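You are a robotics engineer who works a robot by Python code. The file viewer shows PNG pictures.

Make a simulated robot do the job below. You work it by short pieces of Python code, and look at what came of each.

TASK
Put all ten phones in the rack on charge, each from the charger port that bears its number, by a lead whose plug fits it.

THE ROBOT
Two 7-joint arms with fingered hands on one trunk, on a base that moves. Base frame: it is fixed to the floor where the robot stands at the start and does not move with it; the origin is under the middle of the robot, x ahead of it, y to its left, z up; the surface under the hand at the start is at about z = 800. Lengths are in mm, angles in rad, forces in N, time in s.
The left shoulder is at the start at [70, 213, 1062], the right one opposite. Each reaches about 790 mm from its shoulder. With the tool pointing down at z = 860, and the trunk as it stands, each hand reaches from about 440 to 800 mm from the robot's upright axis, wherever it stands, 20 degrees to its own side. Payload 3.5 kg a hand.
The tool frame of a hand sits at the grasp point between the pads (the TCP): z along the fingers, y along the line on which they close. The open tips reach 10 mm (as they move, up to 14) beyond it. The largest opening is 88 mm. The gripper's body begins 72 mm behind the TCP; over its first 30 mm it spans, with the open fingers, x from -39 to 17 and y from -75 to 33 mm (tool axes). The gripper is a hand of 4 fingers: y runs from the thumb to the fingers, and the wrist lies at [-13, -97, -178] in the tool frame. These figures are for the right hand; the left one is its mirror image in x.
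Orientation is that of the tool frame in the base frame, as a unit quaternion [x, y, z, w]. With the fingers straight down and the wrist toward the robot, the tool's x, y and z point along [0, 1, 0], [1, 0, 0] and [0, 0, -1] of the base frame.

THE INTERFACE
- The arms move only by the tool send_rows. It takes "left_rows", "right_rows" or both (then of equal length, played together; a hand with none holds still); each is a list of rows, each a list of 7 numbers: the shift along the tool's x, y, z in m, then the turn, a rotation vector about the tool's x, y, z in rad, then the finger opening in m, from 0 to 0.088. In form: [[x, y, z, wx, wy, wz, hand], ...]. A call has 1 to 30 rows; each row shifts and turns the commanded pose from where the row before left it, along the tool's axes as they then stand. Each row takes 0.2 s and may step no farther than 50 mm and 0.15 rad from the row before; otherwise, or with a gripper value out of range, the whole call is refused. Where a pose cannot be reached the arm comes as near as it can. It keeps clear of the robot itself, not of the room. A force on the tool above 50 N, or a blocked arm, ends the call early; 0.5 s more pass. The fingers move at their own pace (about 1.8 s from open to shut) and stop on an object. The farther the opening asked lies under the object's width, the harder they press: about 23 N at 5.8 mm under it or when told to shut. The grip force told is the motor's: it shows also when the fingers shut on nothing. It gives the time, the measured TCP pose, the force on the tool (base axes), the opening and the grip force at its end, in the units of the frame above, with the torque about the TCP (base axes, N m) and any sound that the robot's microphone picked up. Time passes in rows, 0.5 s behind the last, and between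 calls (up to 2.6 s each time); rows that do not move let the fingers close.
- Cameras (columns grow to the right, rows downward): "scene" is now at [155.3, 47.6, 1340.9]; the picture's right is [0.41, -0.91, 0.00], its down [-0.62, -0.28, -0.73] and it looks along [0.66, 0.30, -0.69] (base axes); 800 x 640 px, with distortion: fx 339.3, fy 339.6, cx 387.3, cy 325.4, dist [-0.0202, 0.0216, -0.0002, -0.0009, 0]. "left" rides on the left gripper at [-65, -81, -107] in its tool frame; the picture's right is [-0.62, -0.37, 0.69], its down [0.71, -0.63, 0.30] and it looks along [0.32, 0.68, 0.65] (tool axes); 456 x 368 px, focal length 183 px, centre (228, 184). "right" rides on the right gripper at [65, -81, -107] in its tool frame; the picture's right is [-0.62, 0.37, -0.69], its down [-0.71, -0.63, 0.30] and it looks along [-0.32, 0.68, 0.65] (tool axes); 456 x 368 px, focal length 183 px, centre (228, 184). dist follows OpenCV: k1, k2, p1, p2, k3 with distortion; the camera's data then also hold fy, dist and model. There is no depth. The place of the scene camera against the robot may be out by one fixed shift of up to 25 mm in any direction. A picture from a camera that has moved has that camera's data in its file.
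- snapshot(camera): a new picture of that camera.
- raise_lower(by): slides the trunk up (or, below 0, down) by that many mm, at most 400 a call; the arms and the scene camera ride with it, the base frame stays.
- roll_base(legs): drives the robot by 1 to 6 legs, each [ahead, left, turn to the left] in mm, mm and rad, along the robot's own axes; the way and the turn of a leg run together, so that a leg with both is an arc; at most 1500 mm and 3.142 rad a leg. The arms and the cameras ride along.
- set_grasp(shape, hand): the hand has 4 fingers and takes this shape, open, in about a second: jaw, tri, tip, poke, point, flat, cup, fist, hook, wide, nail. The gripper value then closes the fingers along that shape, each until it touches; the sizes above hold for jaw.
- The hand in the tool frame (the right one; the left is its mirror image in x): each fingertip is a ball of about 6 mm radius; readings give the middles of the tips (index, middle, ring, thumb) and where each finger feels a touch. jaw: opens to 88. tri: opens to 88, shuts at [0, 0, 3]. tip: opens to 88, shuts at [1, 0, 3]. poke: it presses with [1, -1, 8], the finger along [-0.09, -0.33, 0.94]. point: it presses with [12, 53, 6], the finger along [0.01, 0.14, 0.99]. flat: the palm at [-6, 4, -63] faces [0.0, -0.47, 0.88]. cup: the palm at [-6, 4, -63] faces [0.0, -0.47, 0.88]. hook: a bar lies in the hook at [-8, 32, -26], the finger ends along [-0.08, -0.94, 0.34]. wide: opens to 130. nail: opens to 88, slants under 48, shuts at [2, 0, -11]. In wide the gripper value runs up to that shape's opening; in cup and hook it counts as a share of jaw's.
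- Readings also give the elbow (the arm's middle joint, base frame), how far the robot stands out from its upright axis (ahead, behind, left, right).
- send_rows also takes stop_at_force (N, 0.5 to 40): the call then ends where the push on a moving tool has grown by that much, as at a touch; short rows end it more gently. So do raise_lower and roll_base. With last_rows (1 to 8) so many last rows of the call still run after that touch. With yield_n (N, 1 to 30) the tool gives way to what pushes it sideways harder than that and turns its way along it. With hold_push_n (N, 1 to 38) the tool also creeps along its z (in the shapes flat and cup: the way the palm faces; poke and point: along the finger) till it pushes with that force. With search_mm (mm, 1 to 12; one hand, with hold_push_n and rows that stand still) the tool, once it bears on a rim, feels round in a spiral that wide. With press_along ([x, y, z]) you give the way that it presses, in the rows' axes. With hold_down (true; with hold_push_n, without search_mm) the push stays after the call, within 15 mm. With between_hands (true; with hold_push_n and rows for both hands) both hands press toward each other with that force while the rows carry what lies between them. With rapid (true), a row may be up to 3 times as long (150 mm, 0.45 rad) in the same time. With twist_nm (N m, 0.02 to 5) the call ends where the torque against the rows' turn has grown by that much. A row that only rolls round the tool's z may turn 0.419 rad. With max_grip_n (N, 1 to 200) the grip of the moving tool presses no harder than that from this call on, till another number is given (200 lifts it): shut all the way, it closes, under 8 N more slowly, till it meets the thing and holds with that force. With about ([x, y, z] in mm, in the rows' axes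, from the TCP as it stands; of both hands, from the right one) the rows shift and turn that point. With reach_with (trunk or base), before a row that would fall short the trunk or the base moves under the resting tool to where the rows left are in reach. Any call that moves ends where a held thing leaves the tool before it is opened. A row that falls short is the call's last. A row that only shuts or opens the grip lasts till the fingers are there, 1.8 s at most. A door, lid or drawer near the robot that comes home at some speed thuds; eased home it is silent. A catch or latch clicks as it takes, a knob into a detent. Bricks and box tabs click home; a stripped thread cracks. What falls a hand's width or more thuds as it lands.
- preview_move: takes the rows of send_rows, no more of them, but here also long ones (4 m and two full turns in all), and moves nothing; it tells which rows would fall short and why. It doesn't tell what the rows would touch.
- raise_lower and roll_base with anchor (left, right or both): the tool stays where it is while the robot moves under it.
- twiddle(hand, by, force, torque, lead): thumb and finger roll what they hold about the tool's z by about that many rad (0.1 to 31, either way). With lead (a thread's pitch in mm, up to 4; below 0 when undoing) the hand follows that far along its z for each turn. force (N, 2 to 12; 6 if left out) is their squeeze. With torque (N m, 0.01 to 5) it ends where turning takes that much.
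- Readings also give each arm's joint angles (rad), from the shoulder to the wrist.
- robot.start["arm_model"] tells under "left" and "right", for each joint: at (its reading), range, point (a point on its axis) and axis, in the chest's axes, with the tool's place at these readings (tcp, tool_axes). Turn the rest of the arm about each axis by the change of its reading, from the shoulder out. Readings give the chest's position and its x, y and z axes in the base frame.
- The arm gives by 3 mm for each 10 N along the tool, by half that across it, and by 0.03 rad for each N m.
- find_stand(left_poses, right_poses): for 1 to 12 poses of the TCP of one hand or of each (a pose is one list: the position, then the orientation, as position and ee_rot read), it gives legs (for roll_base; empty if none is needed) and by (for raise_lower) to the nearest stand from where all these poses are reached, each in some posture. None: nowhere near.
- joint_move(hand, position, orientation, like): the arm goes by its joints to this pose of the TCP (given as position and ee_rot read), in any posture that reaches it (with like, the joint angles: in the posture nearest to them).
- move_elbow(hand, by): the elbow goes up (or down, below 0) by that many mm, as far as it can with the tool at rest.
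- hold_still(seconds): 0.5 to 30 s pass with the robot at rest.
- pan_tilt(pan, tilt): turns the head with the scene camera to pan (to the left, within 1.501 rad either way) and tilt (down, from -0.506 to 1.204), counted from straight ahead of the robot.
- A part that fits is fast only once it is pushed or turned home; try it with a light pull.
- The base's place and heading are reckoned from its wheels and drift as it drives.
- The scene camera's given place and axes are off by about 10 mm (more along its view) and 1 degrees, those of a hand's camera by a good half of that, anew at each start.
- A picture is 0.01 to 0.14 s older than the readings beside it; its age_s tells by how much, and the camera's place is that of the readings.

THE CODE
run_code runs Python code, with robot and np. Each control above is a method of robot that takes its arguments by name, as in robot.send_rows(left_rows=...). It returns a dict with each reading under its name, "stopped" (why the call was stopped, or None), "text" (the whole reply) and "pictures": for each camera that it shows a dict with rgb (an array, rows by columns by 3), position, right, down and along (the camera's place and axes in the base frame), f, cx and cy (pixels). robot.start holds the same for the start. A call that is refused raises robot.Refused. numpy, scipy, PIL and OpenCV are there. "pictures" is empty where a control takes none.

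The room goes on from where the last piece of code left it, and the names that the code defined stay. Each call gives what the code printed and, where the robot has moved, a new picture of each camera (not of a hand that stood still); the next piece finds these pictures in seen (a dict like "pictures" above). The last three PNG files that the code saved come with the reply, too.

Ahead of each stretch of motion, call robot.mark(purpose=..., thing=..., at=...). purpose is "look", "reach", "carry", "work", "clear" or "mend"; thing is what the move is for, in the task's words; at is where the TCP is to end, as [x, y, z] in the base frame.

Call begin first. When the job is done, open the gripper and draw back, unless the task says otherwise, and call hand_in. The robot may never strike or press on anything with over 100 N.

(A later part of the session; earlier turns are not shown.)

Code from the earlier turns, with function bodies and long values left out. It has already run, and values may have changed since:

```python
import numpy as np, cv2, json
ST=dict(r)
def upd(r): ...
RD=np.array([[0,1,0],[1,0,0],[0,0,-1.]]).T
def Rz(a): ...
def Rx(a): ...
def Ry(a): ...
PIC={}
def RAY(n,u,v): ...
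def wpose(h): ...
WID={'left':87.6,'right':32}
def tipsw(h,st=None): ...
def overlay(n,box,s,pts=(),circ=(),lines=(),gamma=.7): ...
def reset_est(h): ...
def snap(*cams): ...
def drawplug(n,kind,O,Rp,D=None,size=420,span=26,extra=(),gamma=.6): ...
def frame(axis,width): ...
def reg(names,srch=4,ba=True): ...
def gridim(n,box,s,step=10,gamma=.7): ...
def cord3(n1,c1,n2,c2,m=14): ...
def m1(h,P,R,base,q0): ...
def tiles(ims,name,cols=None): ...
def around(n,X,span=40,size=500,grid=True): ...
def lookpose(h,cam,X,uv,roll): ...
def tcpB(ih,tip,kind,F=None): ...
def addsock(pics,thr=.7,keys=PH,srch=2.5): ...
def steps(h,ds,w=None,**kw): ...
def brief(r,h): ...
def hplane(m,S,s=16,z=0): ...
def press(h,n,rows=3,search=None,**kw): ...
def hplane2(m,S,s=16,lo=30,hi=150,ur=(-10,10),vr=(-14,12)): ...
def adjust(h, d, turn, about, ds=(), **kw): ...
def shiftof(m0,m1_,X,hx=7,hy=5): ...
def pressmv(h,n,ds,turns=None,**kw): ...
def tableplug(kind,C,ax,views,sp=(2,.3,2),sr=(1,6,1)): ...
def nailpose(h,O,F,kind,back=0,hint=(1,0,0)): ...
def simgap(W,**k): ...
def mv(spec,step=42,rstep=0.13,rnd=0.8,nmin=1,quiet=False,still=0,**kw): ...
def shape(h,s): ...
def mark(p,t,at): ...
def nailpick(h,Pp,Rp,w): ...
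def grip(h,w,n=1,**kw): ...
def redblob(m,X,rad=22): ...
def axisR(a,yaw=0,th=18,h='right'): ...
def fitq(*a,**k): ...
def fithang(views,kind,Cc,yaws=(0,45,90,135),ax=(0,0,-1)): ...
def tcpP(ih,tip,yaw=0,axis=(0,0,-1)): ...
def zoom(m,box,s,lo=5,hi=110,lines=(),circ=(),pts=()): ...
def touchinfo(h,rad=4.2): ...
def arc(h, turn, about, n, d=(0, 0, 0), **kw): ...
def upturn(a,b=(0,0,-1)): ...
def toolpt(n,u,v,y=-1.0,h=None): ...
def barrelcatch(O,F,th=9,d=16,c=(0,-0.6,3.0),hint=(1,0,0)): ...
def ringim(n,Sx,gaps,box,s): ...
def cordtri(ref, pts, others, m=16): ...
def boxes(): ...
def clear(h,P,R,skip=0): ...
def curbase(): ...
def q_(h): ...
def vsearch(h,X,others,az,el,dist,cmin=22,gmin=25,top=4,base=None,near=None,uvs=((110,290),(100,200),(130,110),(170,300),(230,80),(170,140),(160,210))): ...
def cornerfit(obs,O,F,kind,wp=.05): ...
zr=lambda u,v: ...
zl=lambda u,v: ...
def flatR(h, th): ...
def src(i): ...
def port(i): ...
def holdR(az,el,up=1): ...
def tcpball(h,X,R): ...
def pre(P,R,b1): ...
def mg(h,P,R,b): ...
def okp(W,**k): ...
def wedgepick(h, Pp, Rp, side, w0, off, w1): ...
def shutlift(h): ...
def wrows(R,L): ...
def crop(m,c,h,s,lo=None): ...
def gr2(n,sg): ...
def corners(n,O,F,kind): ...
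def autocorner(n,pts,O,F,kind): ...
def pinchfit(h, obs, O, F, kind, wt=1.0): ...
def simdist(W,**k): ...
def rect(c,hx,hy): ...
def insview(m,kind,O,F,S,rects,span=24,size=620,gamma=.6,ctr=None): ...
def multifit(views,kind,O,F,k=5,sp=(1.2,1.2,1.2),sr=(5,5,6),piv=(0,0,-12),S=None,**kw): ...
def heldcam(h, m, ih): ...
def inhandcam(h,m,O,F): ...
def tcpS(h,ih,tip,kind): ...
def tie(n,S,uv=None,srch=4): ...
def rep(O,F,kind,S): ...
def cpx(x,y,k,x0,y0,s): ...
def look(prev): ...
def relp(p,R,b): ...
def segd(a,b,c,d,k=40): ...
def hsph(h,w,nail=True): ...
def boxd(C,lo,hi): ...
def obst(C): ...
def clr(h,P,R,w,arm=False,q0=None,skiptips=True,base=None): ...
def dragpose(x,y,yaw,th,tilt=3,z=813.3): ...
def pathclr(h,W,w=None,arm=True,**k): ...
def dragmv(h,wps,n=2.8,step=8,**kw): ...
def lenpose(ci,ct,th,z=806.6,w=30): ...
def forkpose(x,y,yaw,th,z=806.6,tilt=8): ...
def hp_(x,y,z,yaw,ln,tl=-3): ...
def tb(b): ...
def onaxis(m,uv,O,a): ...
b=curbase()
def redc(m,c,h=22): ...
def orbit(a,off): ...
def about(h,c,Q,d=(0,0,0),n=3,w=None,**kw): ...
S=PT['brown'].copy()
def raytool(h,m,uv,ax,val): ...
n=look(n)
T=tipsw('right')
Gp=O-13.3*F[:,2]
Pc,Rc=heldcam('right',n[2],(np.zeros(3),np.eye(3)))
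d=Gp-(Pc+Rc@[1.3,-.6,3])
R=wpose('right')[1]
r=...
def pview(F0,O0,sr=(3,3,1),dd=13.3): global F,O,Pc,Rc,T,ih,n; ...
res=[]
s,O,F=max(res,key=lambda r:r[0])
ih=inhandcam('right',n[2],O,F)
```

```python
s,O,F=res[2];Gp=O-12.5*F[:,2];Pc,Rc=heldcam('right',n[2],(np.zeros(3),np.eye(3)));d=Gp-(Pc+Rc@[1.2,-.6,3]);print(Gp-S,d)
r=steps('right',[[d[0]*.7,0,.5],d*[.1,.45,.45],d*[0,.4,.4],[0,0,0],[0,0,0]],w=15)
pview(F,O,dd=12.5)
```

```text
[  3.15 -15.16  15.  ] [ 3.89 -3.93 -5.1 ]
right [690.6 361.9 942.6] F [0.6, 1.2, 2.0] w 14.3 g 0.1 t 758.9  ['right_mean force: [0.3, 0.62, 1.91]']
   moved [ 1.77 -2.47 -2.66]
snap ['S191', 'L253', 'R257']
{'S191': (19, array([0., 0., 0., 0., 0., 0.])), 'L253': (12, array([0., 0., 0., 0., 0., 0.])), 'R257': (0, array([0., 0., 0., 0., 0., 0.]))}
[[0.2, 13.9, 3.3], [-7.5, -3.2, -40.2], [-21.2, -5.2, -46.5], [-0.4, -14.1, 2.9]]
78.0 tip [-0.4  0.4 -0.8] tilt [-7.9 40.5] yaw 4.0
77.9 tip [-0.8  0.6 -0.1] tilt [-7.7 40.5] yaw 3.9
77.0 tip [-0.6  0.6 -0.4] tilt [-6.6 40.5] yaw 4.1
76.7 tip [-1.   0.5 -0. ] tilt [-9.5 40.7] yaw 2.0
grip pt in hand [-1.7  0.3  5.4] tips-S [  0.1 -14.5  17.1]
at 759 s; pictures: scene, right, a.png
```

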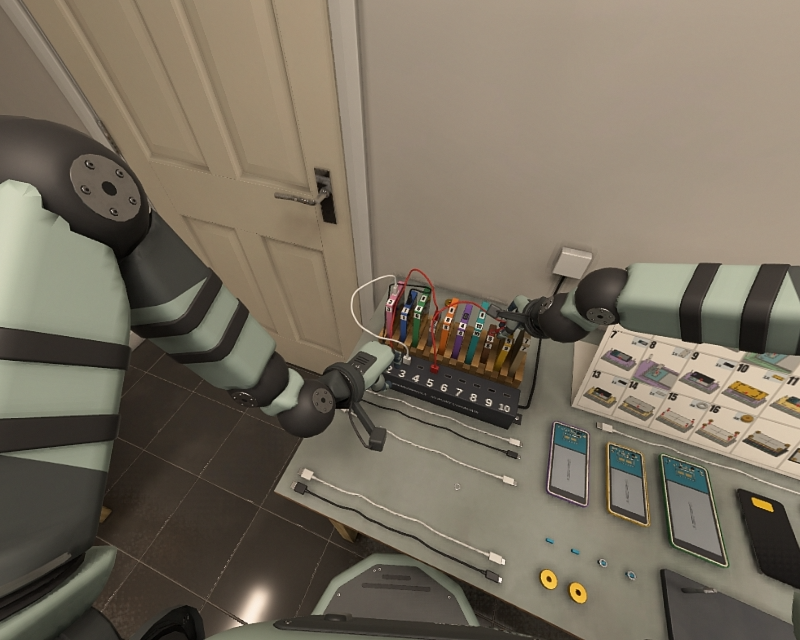

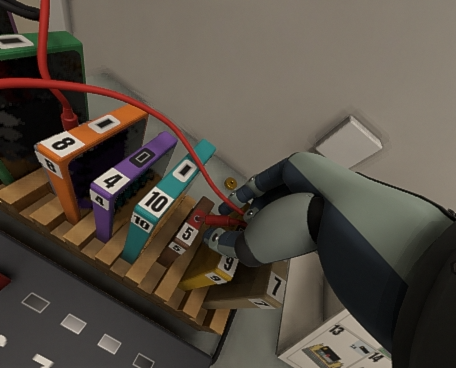

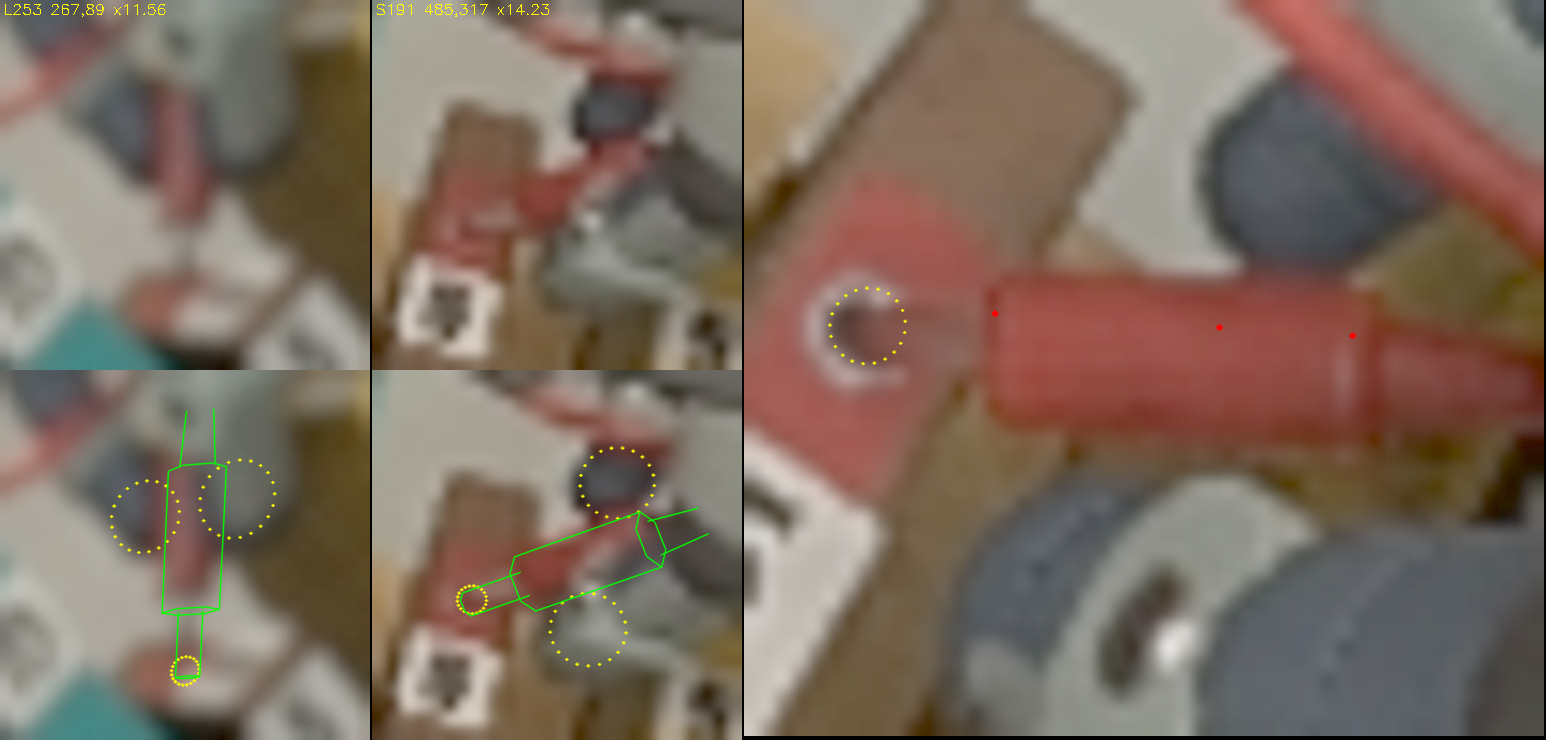

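```python
r=steps('right',[[.7,-.2,-1.8],[.5,-.2,-1.7],[0,0,0],[0,0,0]],w=15)
pview(F,O,dd=11)
```

```text
right [692.4 360.7 938.7] F [0.2, 0.6, 2.4] w 14.3 g 0.0 t 759.8  ['right_mean force: [0.48, 0.34, 2.26]']
   moved [ 1.17 -1.96 -3.95]
snap ['S192', 'L254', 'R258']
{'S192': (19, array([0., 0., 0., 0., 0., 0.])), 'L254': (12, array([0., 0., 0., 0., 0., 0.])), 'R258': (0, array([0., 0., 0., 0., 0., 0.]))}
[[0.2, 13.9, 3.3], [-7.1, -3.6, -38.8], [-21.2, -5.2, -46.5], [-0.4, -14.1, 2.9]]
85.8 tip [-0.6  0.5 -0.5] tilt [-6.8 39.3] yaw 4.3
82.2 tip [-0.7  0.5 -0.4] tilt [-7.7 39.8] yaw 3.8
81.9 tip [-0.7  0.6 -0.6] tilt [-8.5 40.4] yaw 4.5
80.8 tip [-0.4  0.3 -0.6] tilt [-7.  39.6] yaw 3.9
grip pt in hand [ 1.8 -1.5  2.7] tips-S [  1.2 -15.5  13.1]
at 760 s; pictures: scene, right, a.png
```

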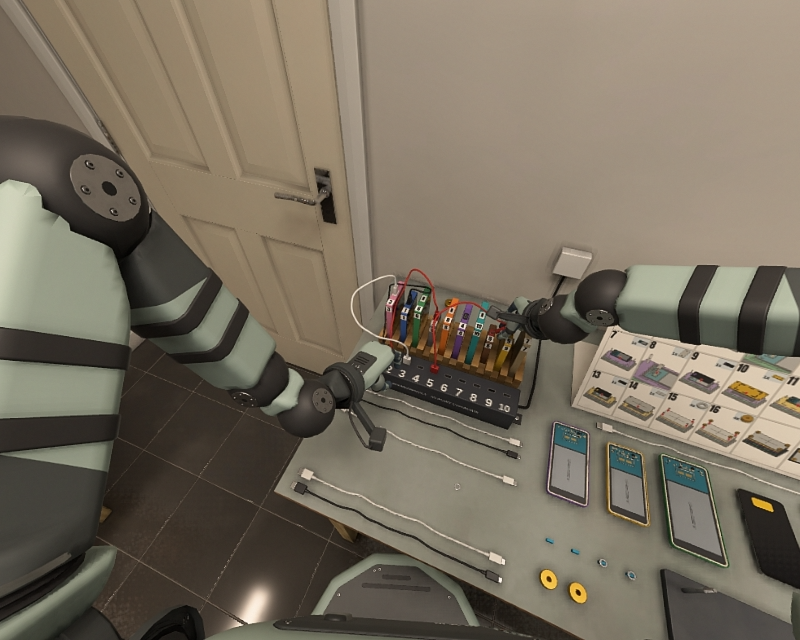

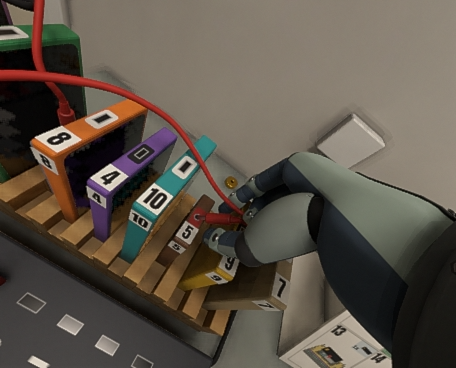

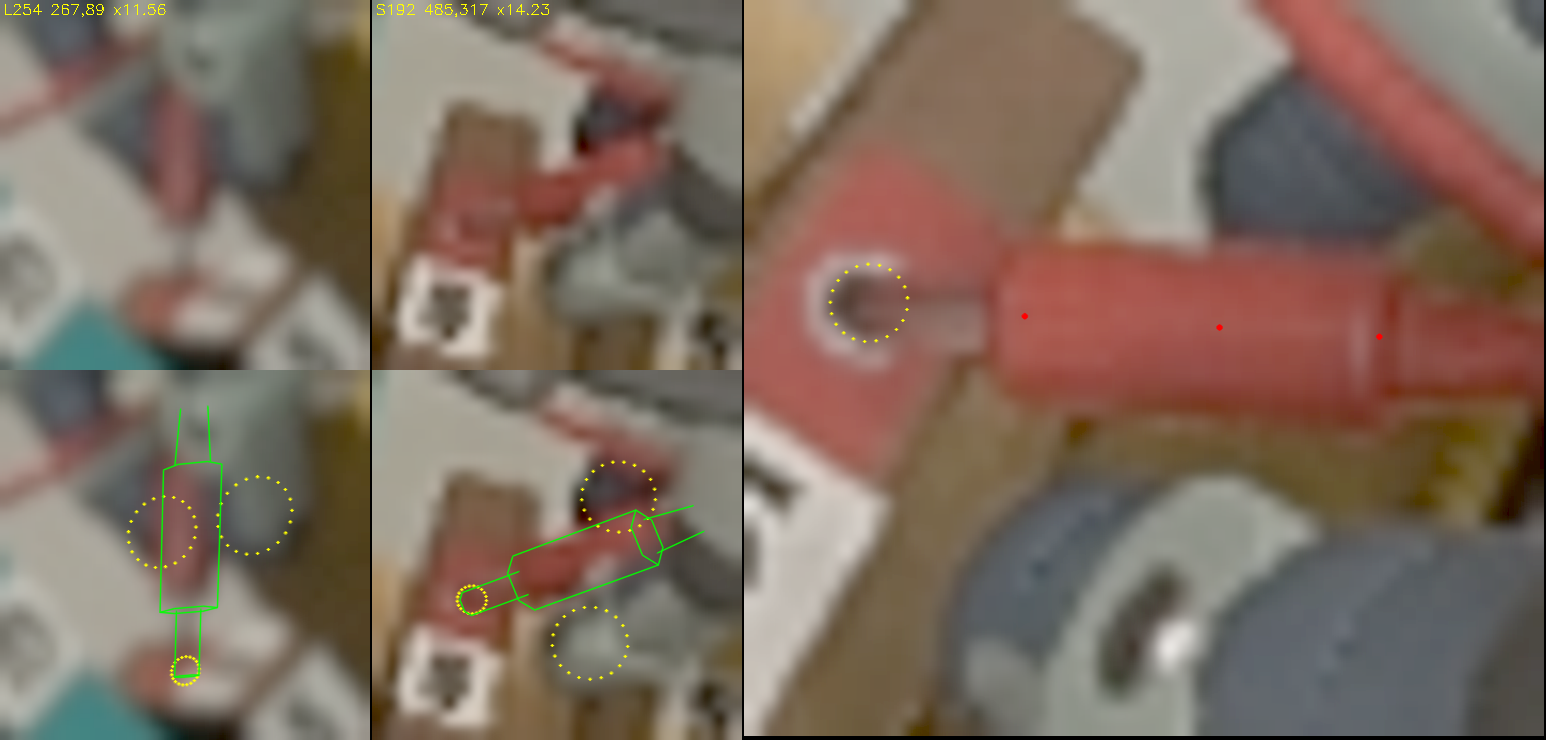

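```python
r=grip('right',0,3,max_grip_n=6);pview(F,O,dd=11)
```

```text
right [692.4 361.6 938.7] F [0.6, -0.4, 1.8] w 0.0 g 3.2 t 761.5  ['right_mean force: [0.58, 0.08, 1.36]', 'right_touch: [[0.5, 3.3, 4.0], -, -, [1.2, -3.7, 2.8]]']
   tips [[1.8, 8.8, 4.3], [-6.9, -2.9, -46.3], [-21.4, -5.0, -52.2], [-1.2, -8.4, 2.8]]
snap ['S193', 'L255', 'R259']
{'S193': (18, array([0., 0., 0., 0., 0., 0.])), 'L255': (12, array([0., 0., 0., 0., 0., 0.])), 'R259': (0, array([0., 0., 0., 0., 0., 0.]))}
[[1.8, 8.8, 4.3], [-6.9, -2.9, -46.3], [-21.4, -5.0, -52.2], [-1.2, -8.4, 2.8]]
75.9 tip [-0.7  0.8  0.1] tilt [-4.7 39.2] yaw 3.0
75.6 tip [-0.5  0.7 -0.2] tilt [-5.3 39.8] yaw 3.3
74.6 tip [-0.2  0.6 -0.4] tilt [-3.8 39. ] yaw 2.6
73.5 tip [-0.3  0.7 -0.6] tilt [-5.  39.3] yaw 1.4
grip pt in hand [ 2.4 -2.4  2.1] tips-S [  1.5 -14.9  12.8]
at 762 s; pictures: scene, right, a.png
```

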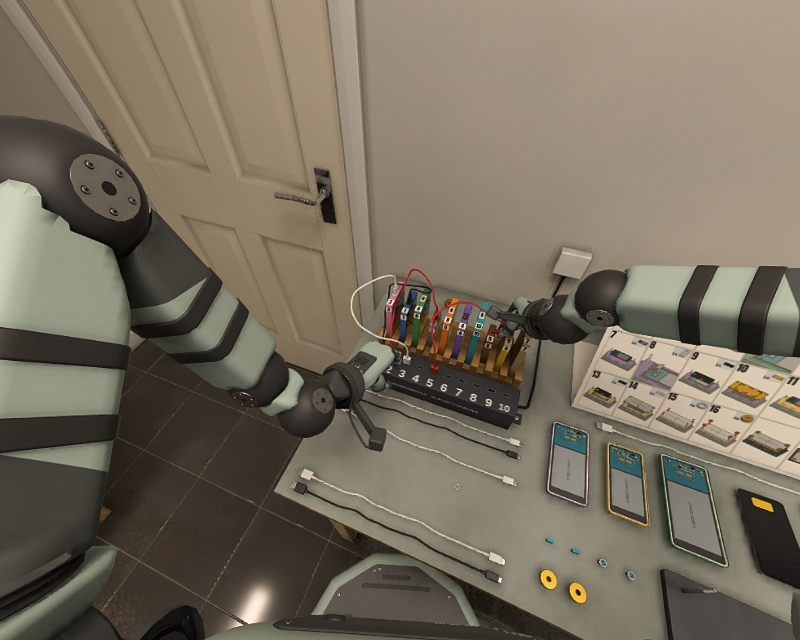

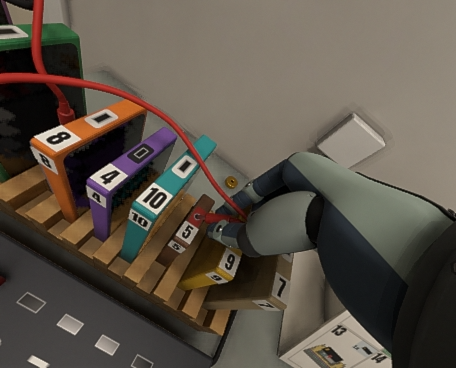

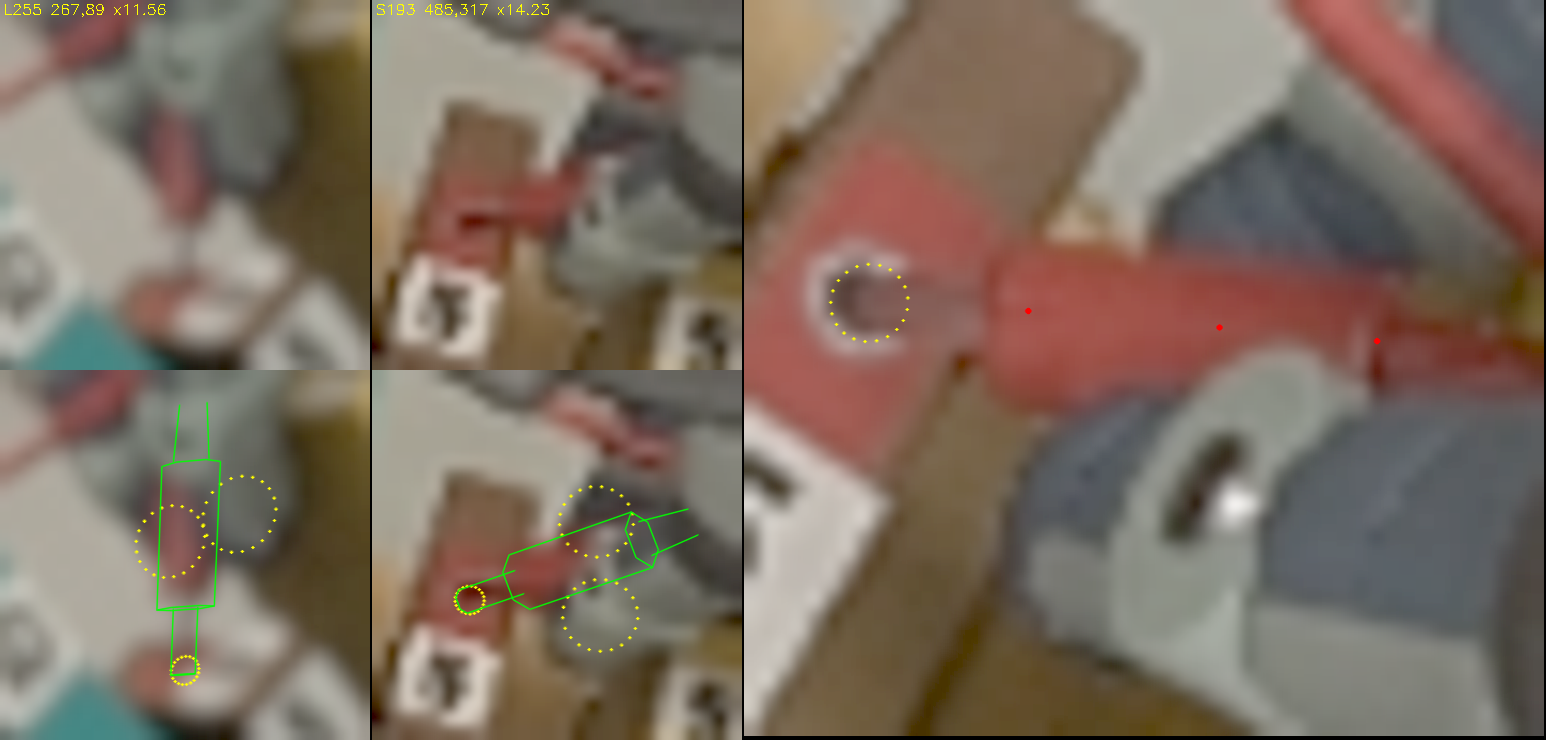

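```python
mark('work','barrel plug into phone 5',wpose('right')[0]+[-1,14,-3])
Pc,Rc=heldcam('right',n[2],(np.zeros(3),np.eye(3)));gp=np.array([.9,-.2,3.3]);g0=Pc+Rc@gp-S;print(g0,np.linalg.norm(g0));rr=np.linalg.norm(g0)
a0=np.arctan2(-g0[1],g0[2]);pts=[np.array([g0[0]*(1-t),-rr*np.sin(a0*(1-t)),rr*np.cos(a0*(1-t))-.6*t]) for t in np.linspace(0,.95,7)]
r=steps('right',list(np.diff(pts,axis=0))+[[0,0,0]]*2,w=0)
F=frame([0,.04,-1],[1,0,0]);pview(F,S+[0,0,-.6]-9.3*F[:,2],sr=(4,5,1),dd=11);print(Pc+Rc@gp-S)
```

```text
[  3.18 -14.11  13.17] 19.559166817382078
right [688.9 375.4 942.8] F [0.2, -0.2, -0.1] w 0.0 g 2.9 t 763.3  ['right_mean force: [0.06, -0.04, -0.11]', 'right_touch: [[1.0, 7.4, -12.3], -, -, -]']
   moved [-3.45 13.74  4.1 ]
snap ['S194', 'L256', 'R260']
{'S194': (19, array([0., 0., 0., 0., 0., 0.])), 'L256': (12, array([0., 0., 0., 0., 0., 0.])), 'R260': (0, array([0., 0., 0., 0., 0., 0.]))}
[[1.2, 5.2, 3.0], [-7.2, -3.3, -45.5], [-21.0, -4.7, -51.4], [-0.8, -4.6, 2.6]]
55.1 tip [ 0.3 -1.1 -0.5] tilt [-1.7 -8.1] yaw -1.1
53.8 tip [-1.5 -0.9 -0.9] tilt [-5.8 -5.6] yaw -2.5
36.5 tip [-0.4 -0.2 -1.3] tilt [-3.5  2.1] yaw -1.5
36.0 tip [-0.1 -0.2 -0.8] tilt [-2.1  1.8] yaw -1.3
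grip pt in hand [3.2 0.4 1. ] tips-S [-1.3 -0.8 17.1]
[ 0.25  0.32 16.74]
at 763 s; pictures: scene, right, a.png
```

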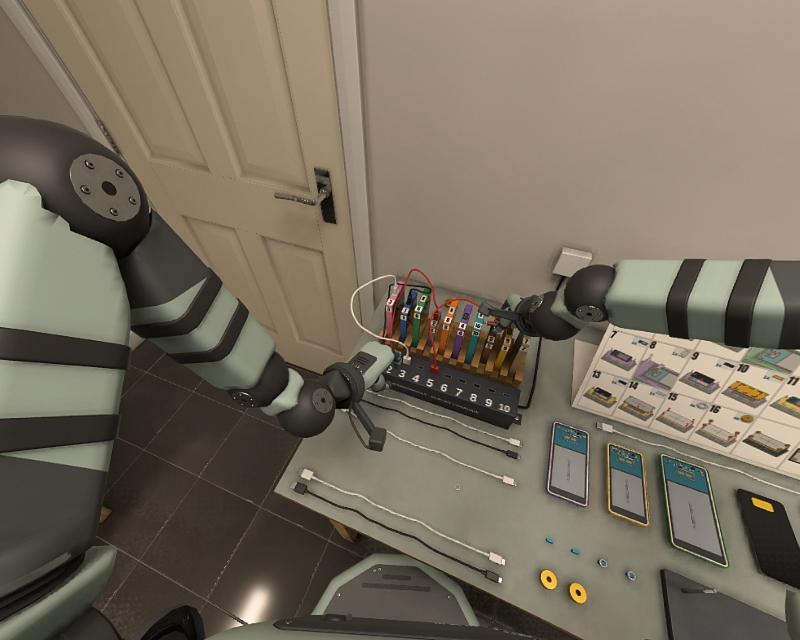

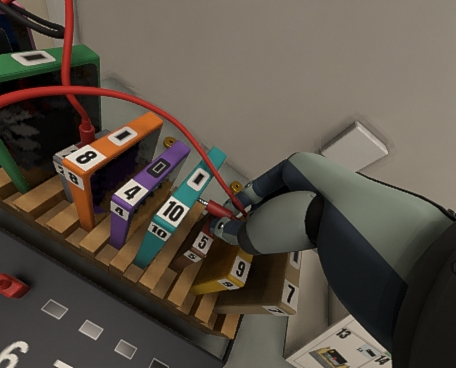

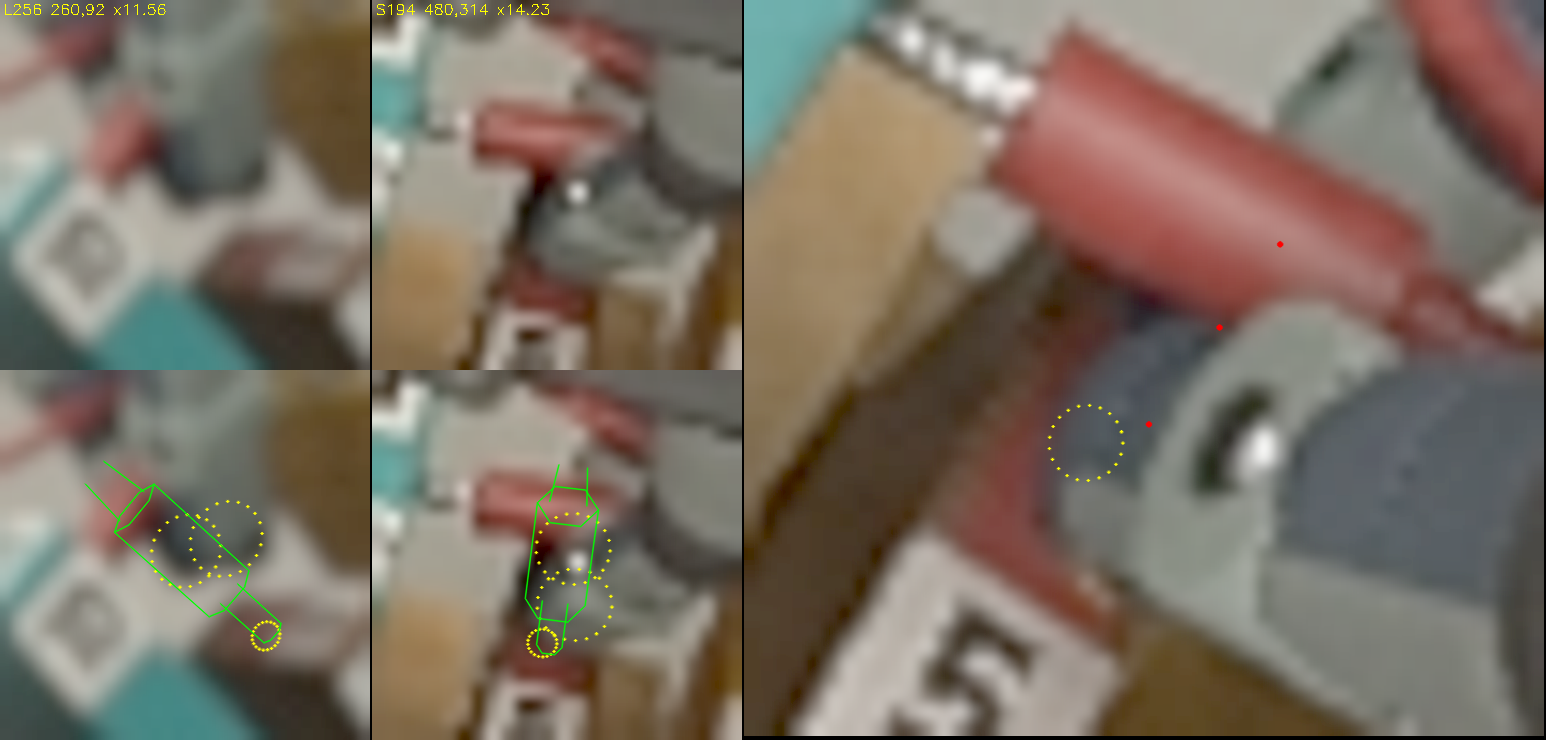

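```python
P,R=wpose('right');Q=np.array([555,392,1000.]);Rq=Rz(22)@RD@Ry(17)
mark('mend','barrel plug of the red lead',Q)
W={'right':[(P+[0,-3,15],R,0),(P+[-2,-3,48],R,0,10),(np.array([640,380,1003.]),Rz(9)@RD@Ry(17),0,16),(Q,Rq,0,16)]}
simgap(W,step=16)
r=mv(W,step=16,still=2);n=snap('scene','left','right');reg(n);print(ST['right_fingertips'])
tiles([around(n[0],np.array([570,420,960.]),130,760)],'a.png')
```

```text
gaps [123, 129, 133, 136, 137, 133, 129, 126, 123, 120, 118, 114, 108, 103]
right [ 555.3  391.8 1000. ] F [-0.3, -0.5, -0.1] w 0.0 g 3.2 t 766.8  ['right_mean force: [-0.14, 0.14, 0.33]', 'right_touch: [[0.5, 6.9, -11.8], -, -, -]']
   err [ 0.5 -0.3  0. ] [-0.   0.1 -0.2] q [2.2, 0.7, 0.9, 2.3, 0.7, 0.4, -0.1]
snap ['S195', 'L257', 'R261']
{'S195': (17, array([-0.1, -0. , -0. , -0.1, -1. ,  0.3])), 'L257': (12, array([-0.3,  0.2, -0. , -0.2, -0.3,  0.2])), 'R261': (12, array([ 0.1,  0. , -0.3,  0.1, -0.3, -0.5]))}
[[1.2, 5.2, 3.0], [-7.2, -3.3, -45.5], [-21.0, -4.7, -51.4], [-0.8, -4.6, 2.6]]
at 767 s; pictures: scene, right, a.png
```

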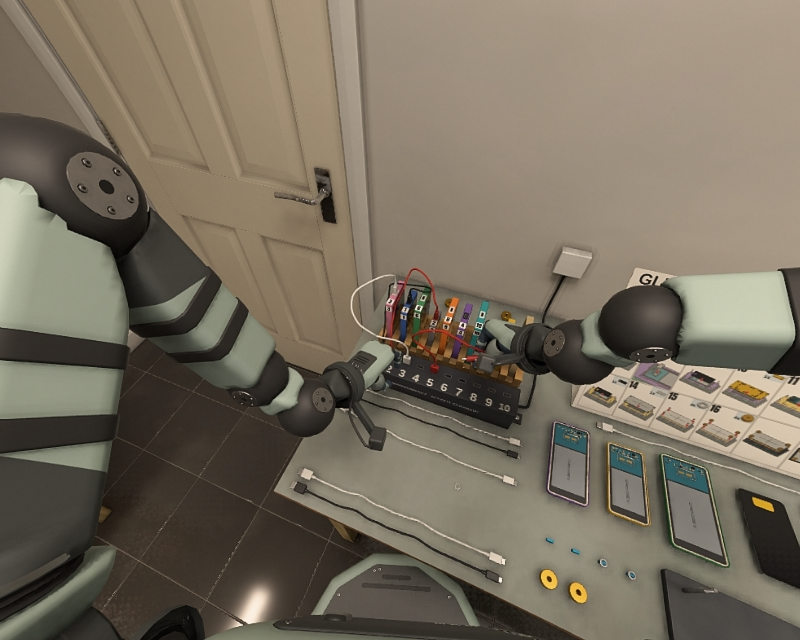

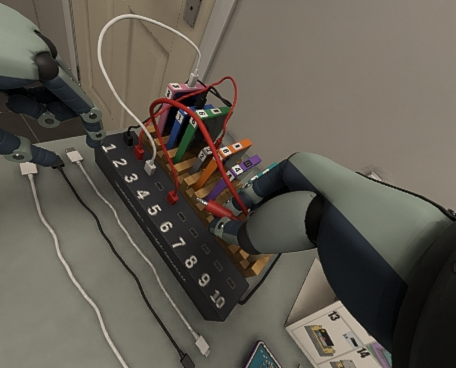

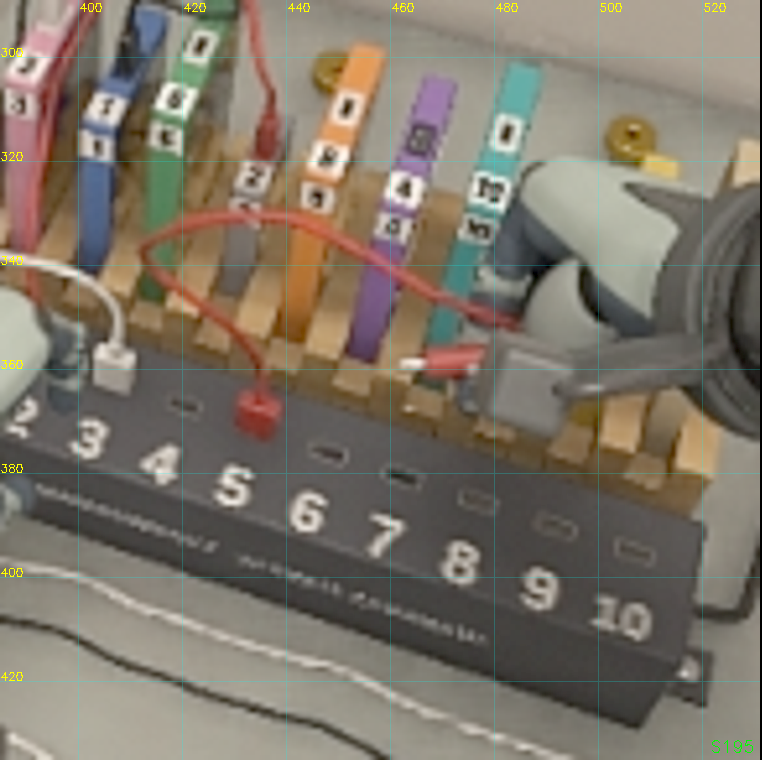

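```python
tiles([gridim(n[1],(190,40,340,220),4.2,10,gamma=.7),gridim(n[2],(135,80,265,235),4.9,10,gamma=.7)],'a.png')
```

```text
at 767 s; pictures: a.png
```

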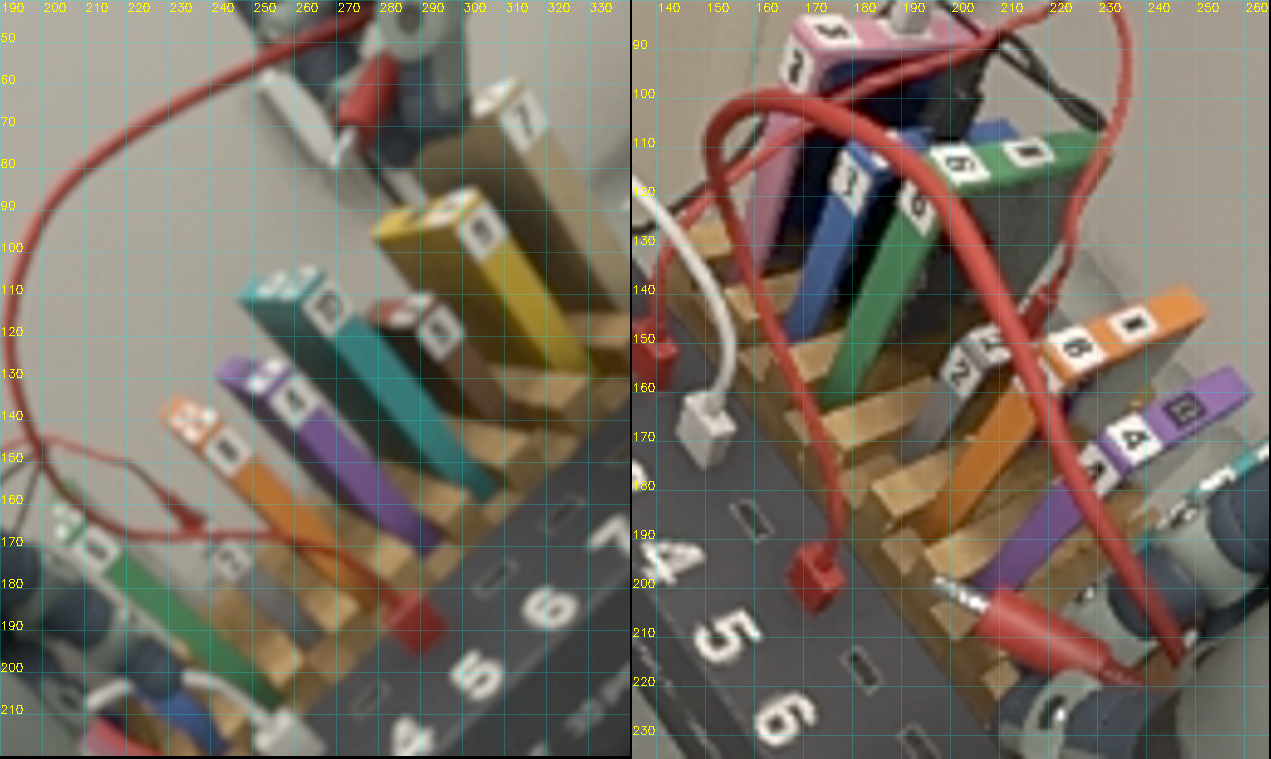

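```python
Cr=cord3(n[1],[(277,45),(262,51),(245,58.5),(228,67),(212,79),(201,92),(195,106),(192.5,118),(194,134),(199,147),(206,158),(217,166),(235,168),(255,167),(270,172),(283,181)],n[2],[(246,214),(237,199),(227,182),(218,163),(211,145),(200,124),(189,111),(177,103),(165,100),(156,102),(151.5,110),(154,124),(160,141),(168,160),(175,177),(176,190)],m=20)
print(Cr.round(0));P,R=wpose('right');print(P,[R.T@(c[:3]-P) for c in Cr[:2]])
```

```text
[[ 563.  386. 1020.    0.    0.]
 [ 560.  398. 1025.    0.   13.]
 [ 557.  409. 1030.    0.   26.]
 [ 556.  420. 1034.    0.   38.]
 [ 557.  431. 1038.    0.   49.]
 [ 558.  441. 1041.    0.   60.]
 [ 559.  452. 1043.    0.   71.]
 [ 559.  463. 1042.    0.   82.]
 [ 560.  474. 1039.    0.   93.]
 [ 560.  484. 1034.    0.  105.]
 [ 567.  494. 1026.    0.  119.]
 [ 585.  502. 1014.    0.  143.]
 [ 560.  505. 1005.    0.  170.]
 [ 567.  507.  990.    0.  186.]
 [ 573.  504.  974.    0.  204.]
 [ 577.  494.  961.    0.  220.]
 [ 580.  483.  948.    0.  238.]
 [ 586.  473.  932.    0.  258.]
 [ 592.  467.  911.    0.  280.]
 [ 834.  445.  730.    0.  583.]]
[ 554.95  392.24 1000.6 ] [array([ -2.56,   4.71, -20.68]), array([ 10.6 ,   6.48, -22.12])]
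at 767 s; pictures: none, as the robot has not moved
```

```python
Rl=Rz(-14)@Rx(-32)@RD;cc=np.array([559,455,1043.]);Pl=cc-Rl@[0,0,-13];Pw,Rw=wpose('left')
W={'left':[(np.array([497,525,1030.]),Rz(-12)@Rx(-20)@Ry(-14)@RD,30),(np.array([532,505,1095.]),Rl,32),(Pl-38*Rl[:,2]+[0,0,6],Rl,32,20),(Pl,Rl,28,12)]}
simgap(W,step=26);print(m1('left',Pl,Rl,b,q_('left')))
if okp(W,step=26):
    mark('mend','cord of the red lead',Pl);r=mv(W,step=26,still=1);n=snap('scene','left','right');reg(n);T=tipsw('left')
    tiles([overlay(n[1],(170,150,290,290),5,circ=[(T[0],5),(T[3],5)],pts=[cc]),overlay(n[0],(400,280,500,380),7,circ=[(T[0],5),(T[3],5)],pts=[cc])],'a.png')
```

```text
gaps [97, 91, 93, 96, 101, 98, 92, 74, 60, 51, 43, 36, 33]
0.7
left [ 557.3  448.9 1031.8] F [-0.9, 0.3, -0.2] w 29.0 g 0.1 t 770.1  []
   err [-0.2  1.2 -0.3] [ 0.2  0.  -0.1] q [2.3, 0.1, 0.4, 1.8, -0.4, -0.1, -0.1]
snap ['S196', 'L258', 'R262']
{'S196': (21, array([-0.1, -0. , -0. , -0.2, -1. ,  0.1])), 'L258': (11, array([ 0.3,  0.1,  0.3, -0.1, -0. , -0. ])), 'R262': (11, array([ 0.2,  0.1, -0.3, -0. , -0.2, -0.4]))}
at 770 s; pictures: scene, left, a.png
```

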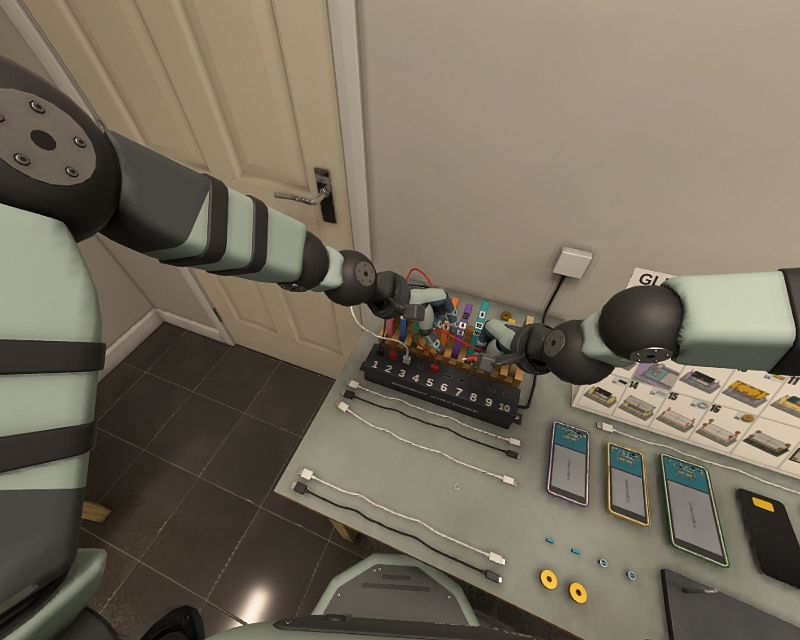

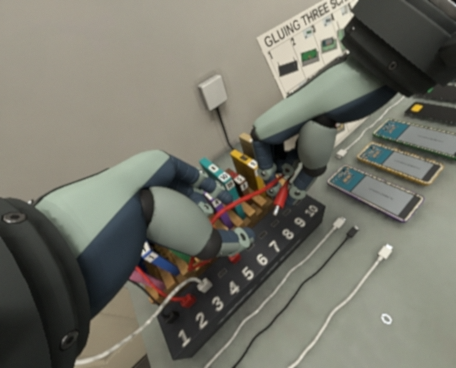

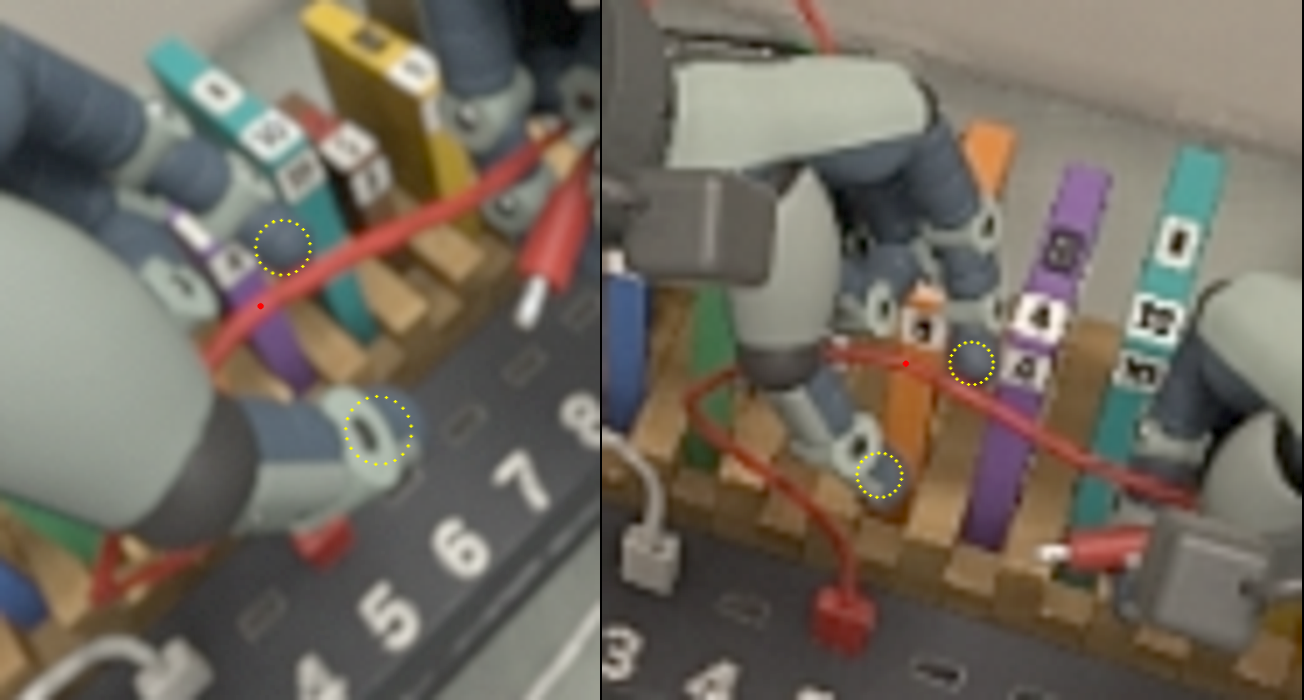

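```python
import inspect
print(n)
n=look(n)
print(wpose('left'),wpose('right'),ST['left_fingertips'],ST['right_fingertips'])
tiles([PIC[n[0]]['p']['rgb']],'a.png');tiles([cv2.resize(PIC[k]['p']['rgb'],None,fx=2,fy=2,interpolation=cv2.INTER_CUBIC) for k in n[1:]],'b.png')
```

```text
['S196', 'L258', 'R262']
snap ['S197', 'L259', 'R263']
{'S197': (21, array([0., 0., 0., 0., 0., 0.])), 'L259': (11, array([0., 0., 0., 0., 0., 0.])), 'R263': (11, array([0., 0., 0., 0., 0., 0.]))}
(array([ 557.14,  448.97, 1031.81]), array([[ 0.21,  0.97, -0.13],
       [ 0.82, -0.24, -0.51],
       [-0.53,  0.  , -0.85]])) (array([ 554.95,  392.23, 1000.6 ]), array([[-0.36,  0.93, -0.11],
       [ 0.89,  0.37,  0.27],
       [ 0.29, -0.  , -0.96]])) [[0.2, 20.1, 3.3], [7.0, -3.0, -39.7], [21.5, -6.4, -47.3], [0.2, -20.6, 2.7]] [[1.2, 5.2, 3.0], [-7.2, -3.3, -45.5], [-21.0, -4.7, -51.4], [-0.8, -4.6, 2.6]]
at 770 s; pictures: a.png, b.png
```

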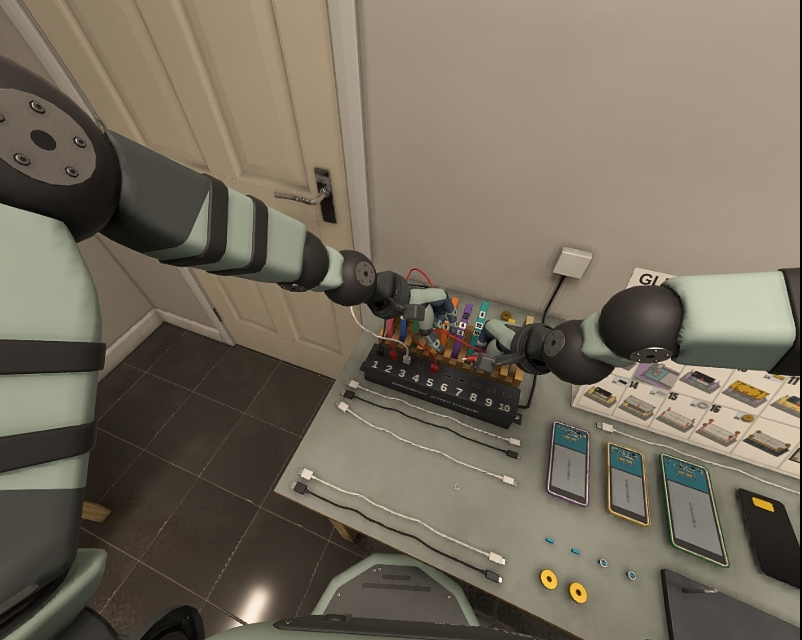

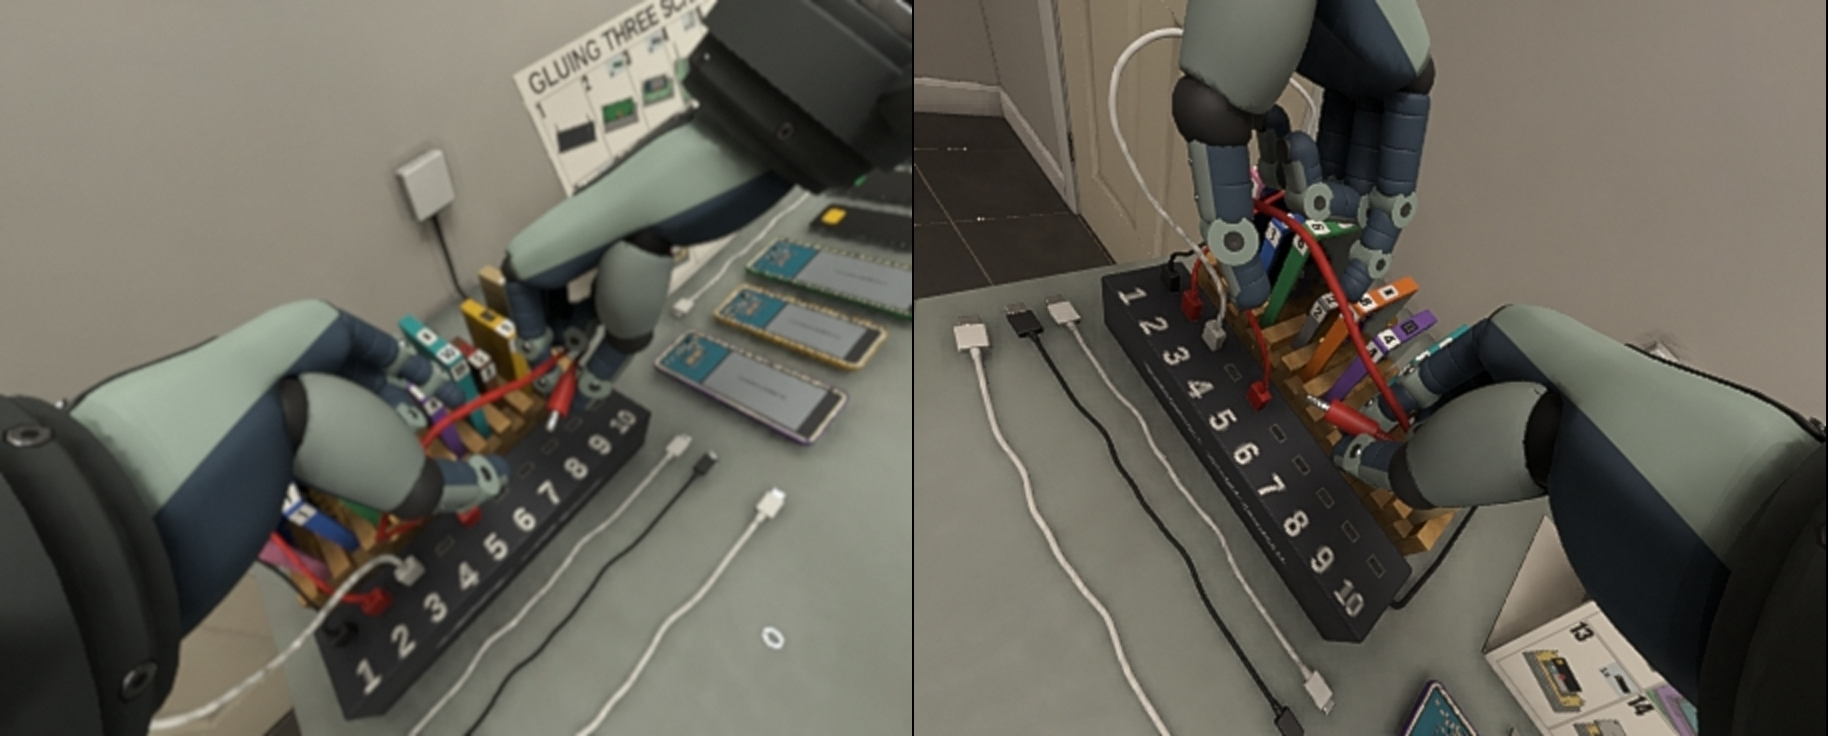

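```python
mark('mend','red lead for phone 5',wpose('left')[0])
grip('left',0,max_grip_n=3.5)
n=look(n)
tiles([cv2.resize(PIC[k]['p']['rgb'],None,fx=2,fy=2,interpolation=cv2.INTER_CUBIC) for k in n[1:]],'b.png')
```

```text
left [ 557.1  449.  1031.8] F [-0.2, -0.9, -0.1] w 0.0 g 3.5 t 771.8  ['left_mean force: [0.02, -0.25, 0.11]']
   tips [[-1.1, 2.3, 3.2], [6.2, -3.3, -42.6], [21.1, -6.0, -48.3], [0.5, -5.7, 3.2]]
snap ['S198', 'L260', 'R264']
{'S198': (21, array([0., 0., 0., 0., 0., 0.])), 'L260': (11, array([0., 0., 0., 0., 0., 0.])), 'R264': (11, array([0., 0., 0., 0., 0., 0.]))}
at 772 s; pictures: scene, left, b.png
```

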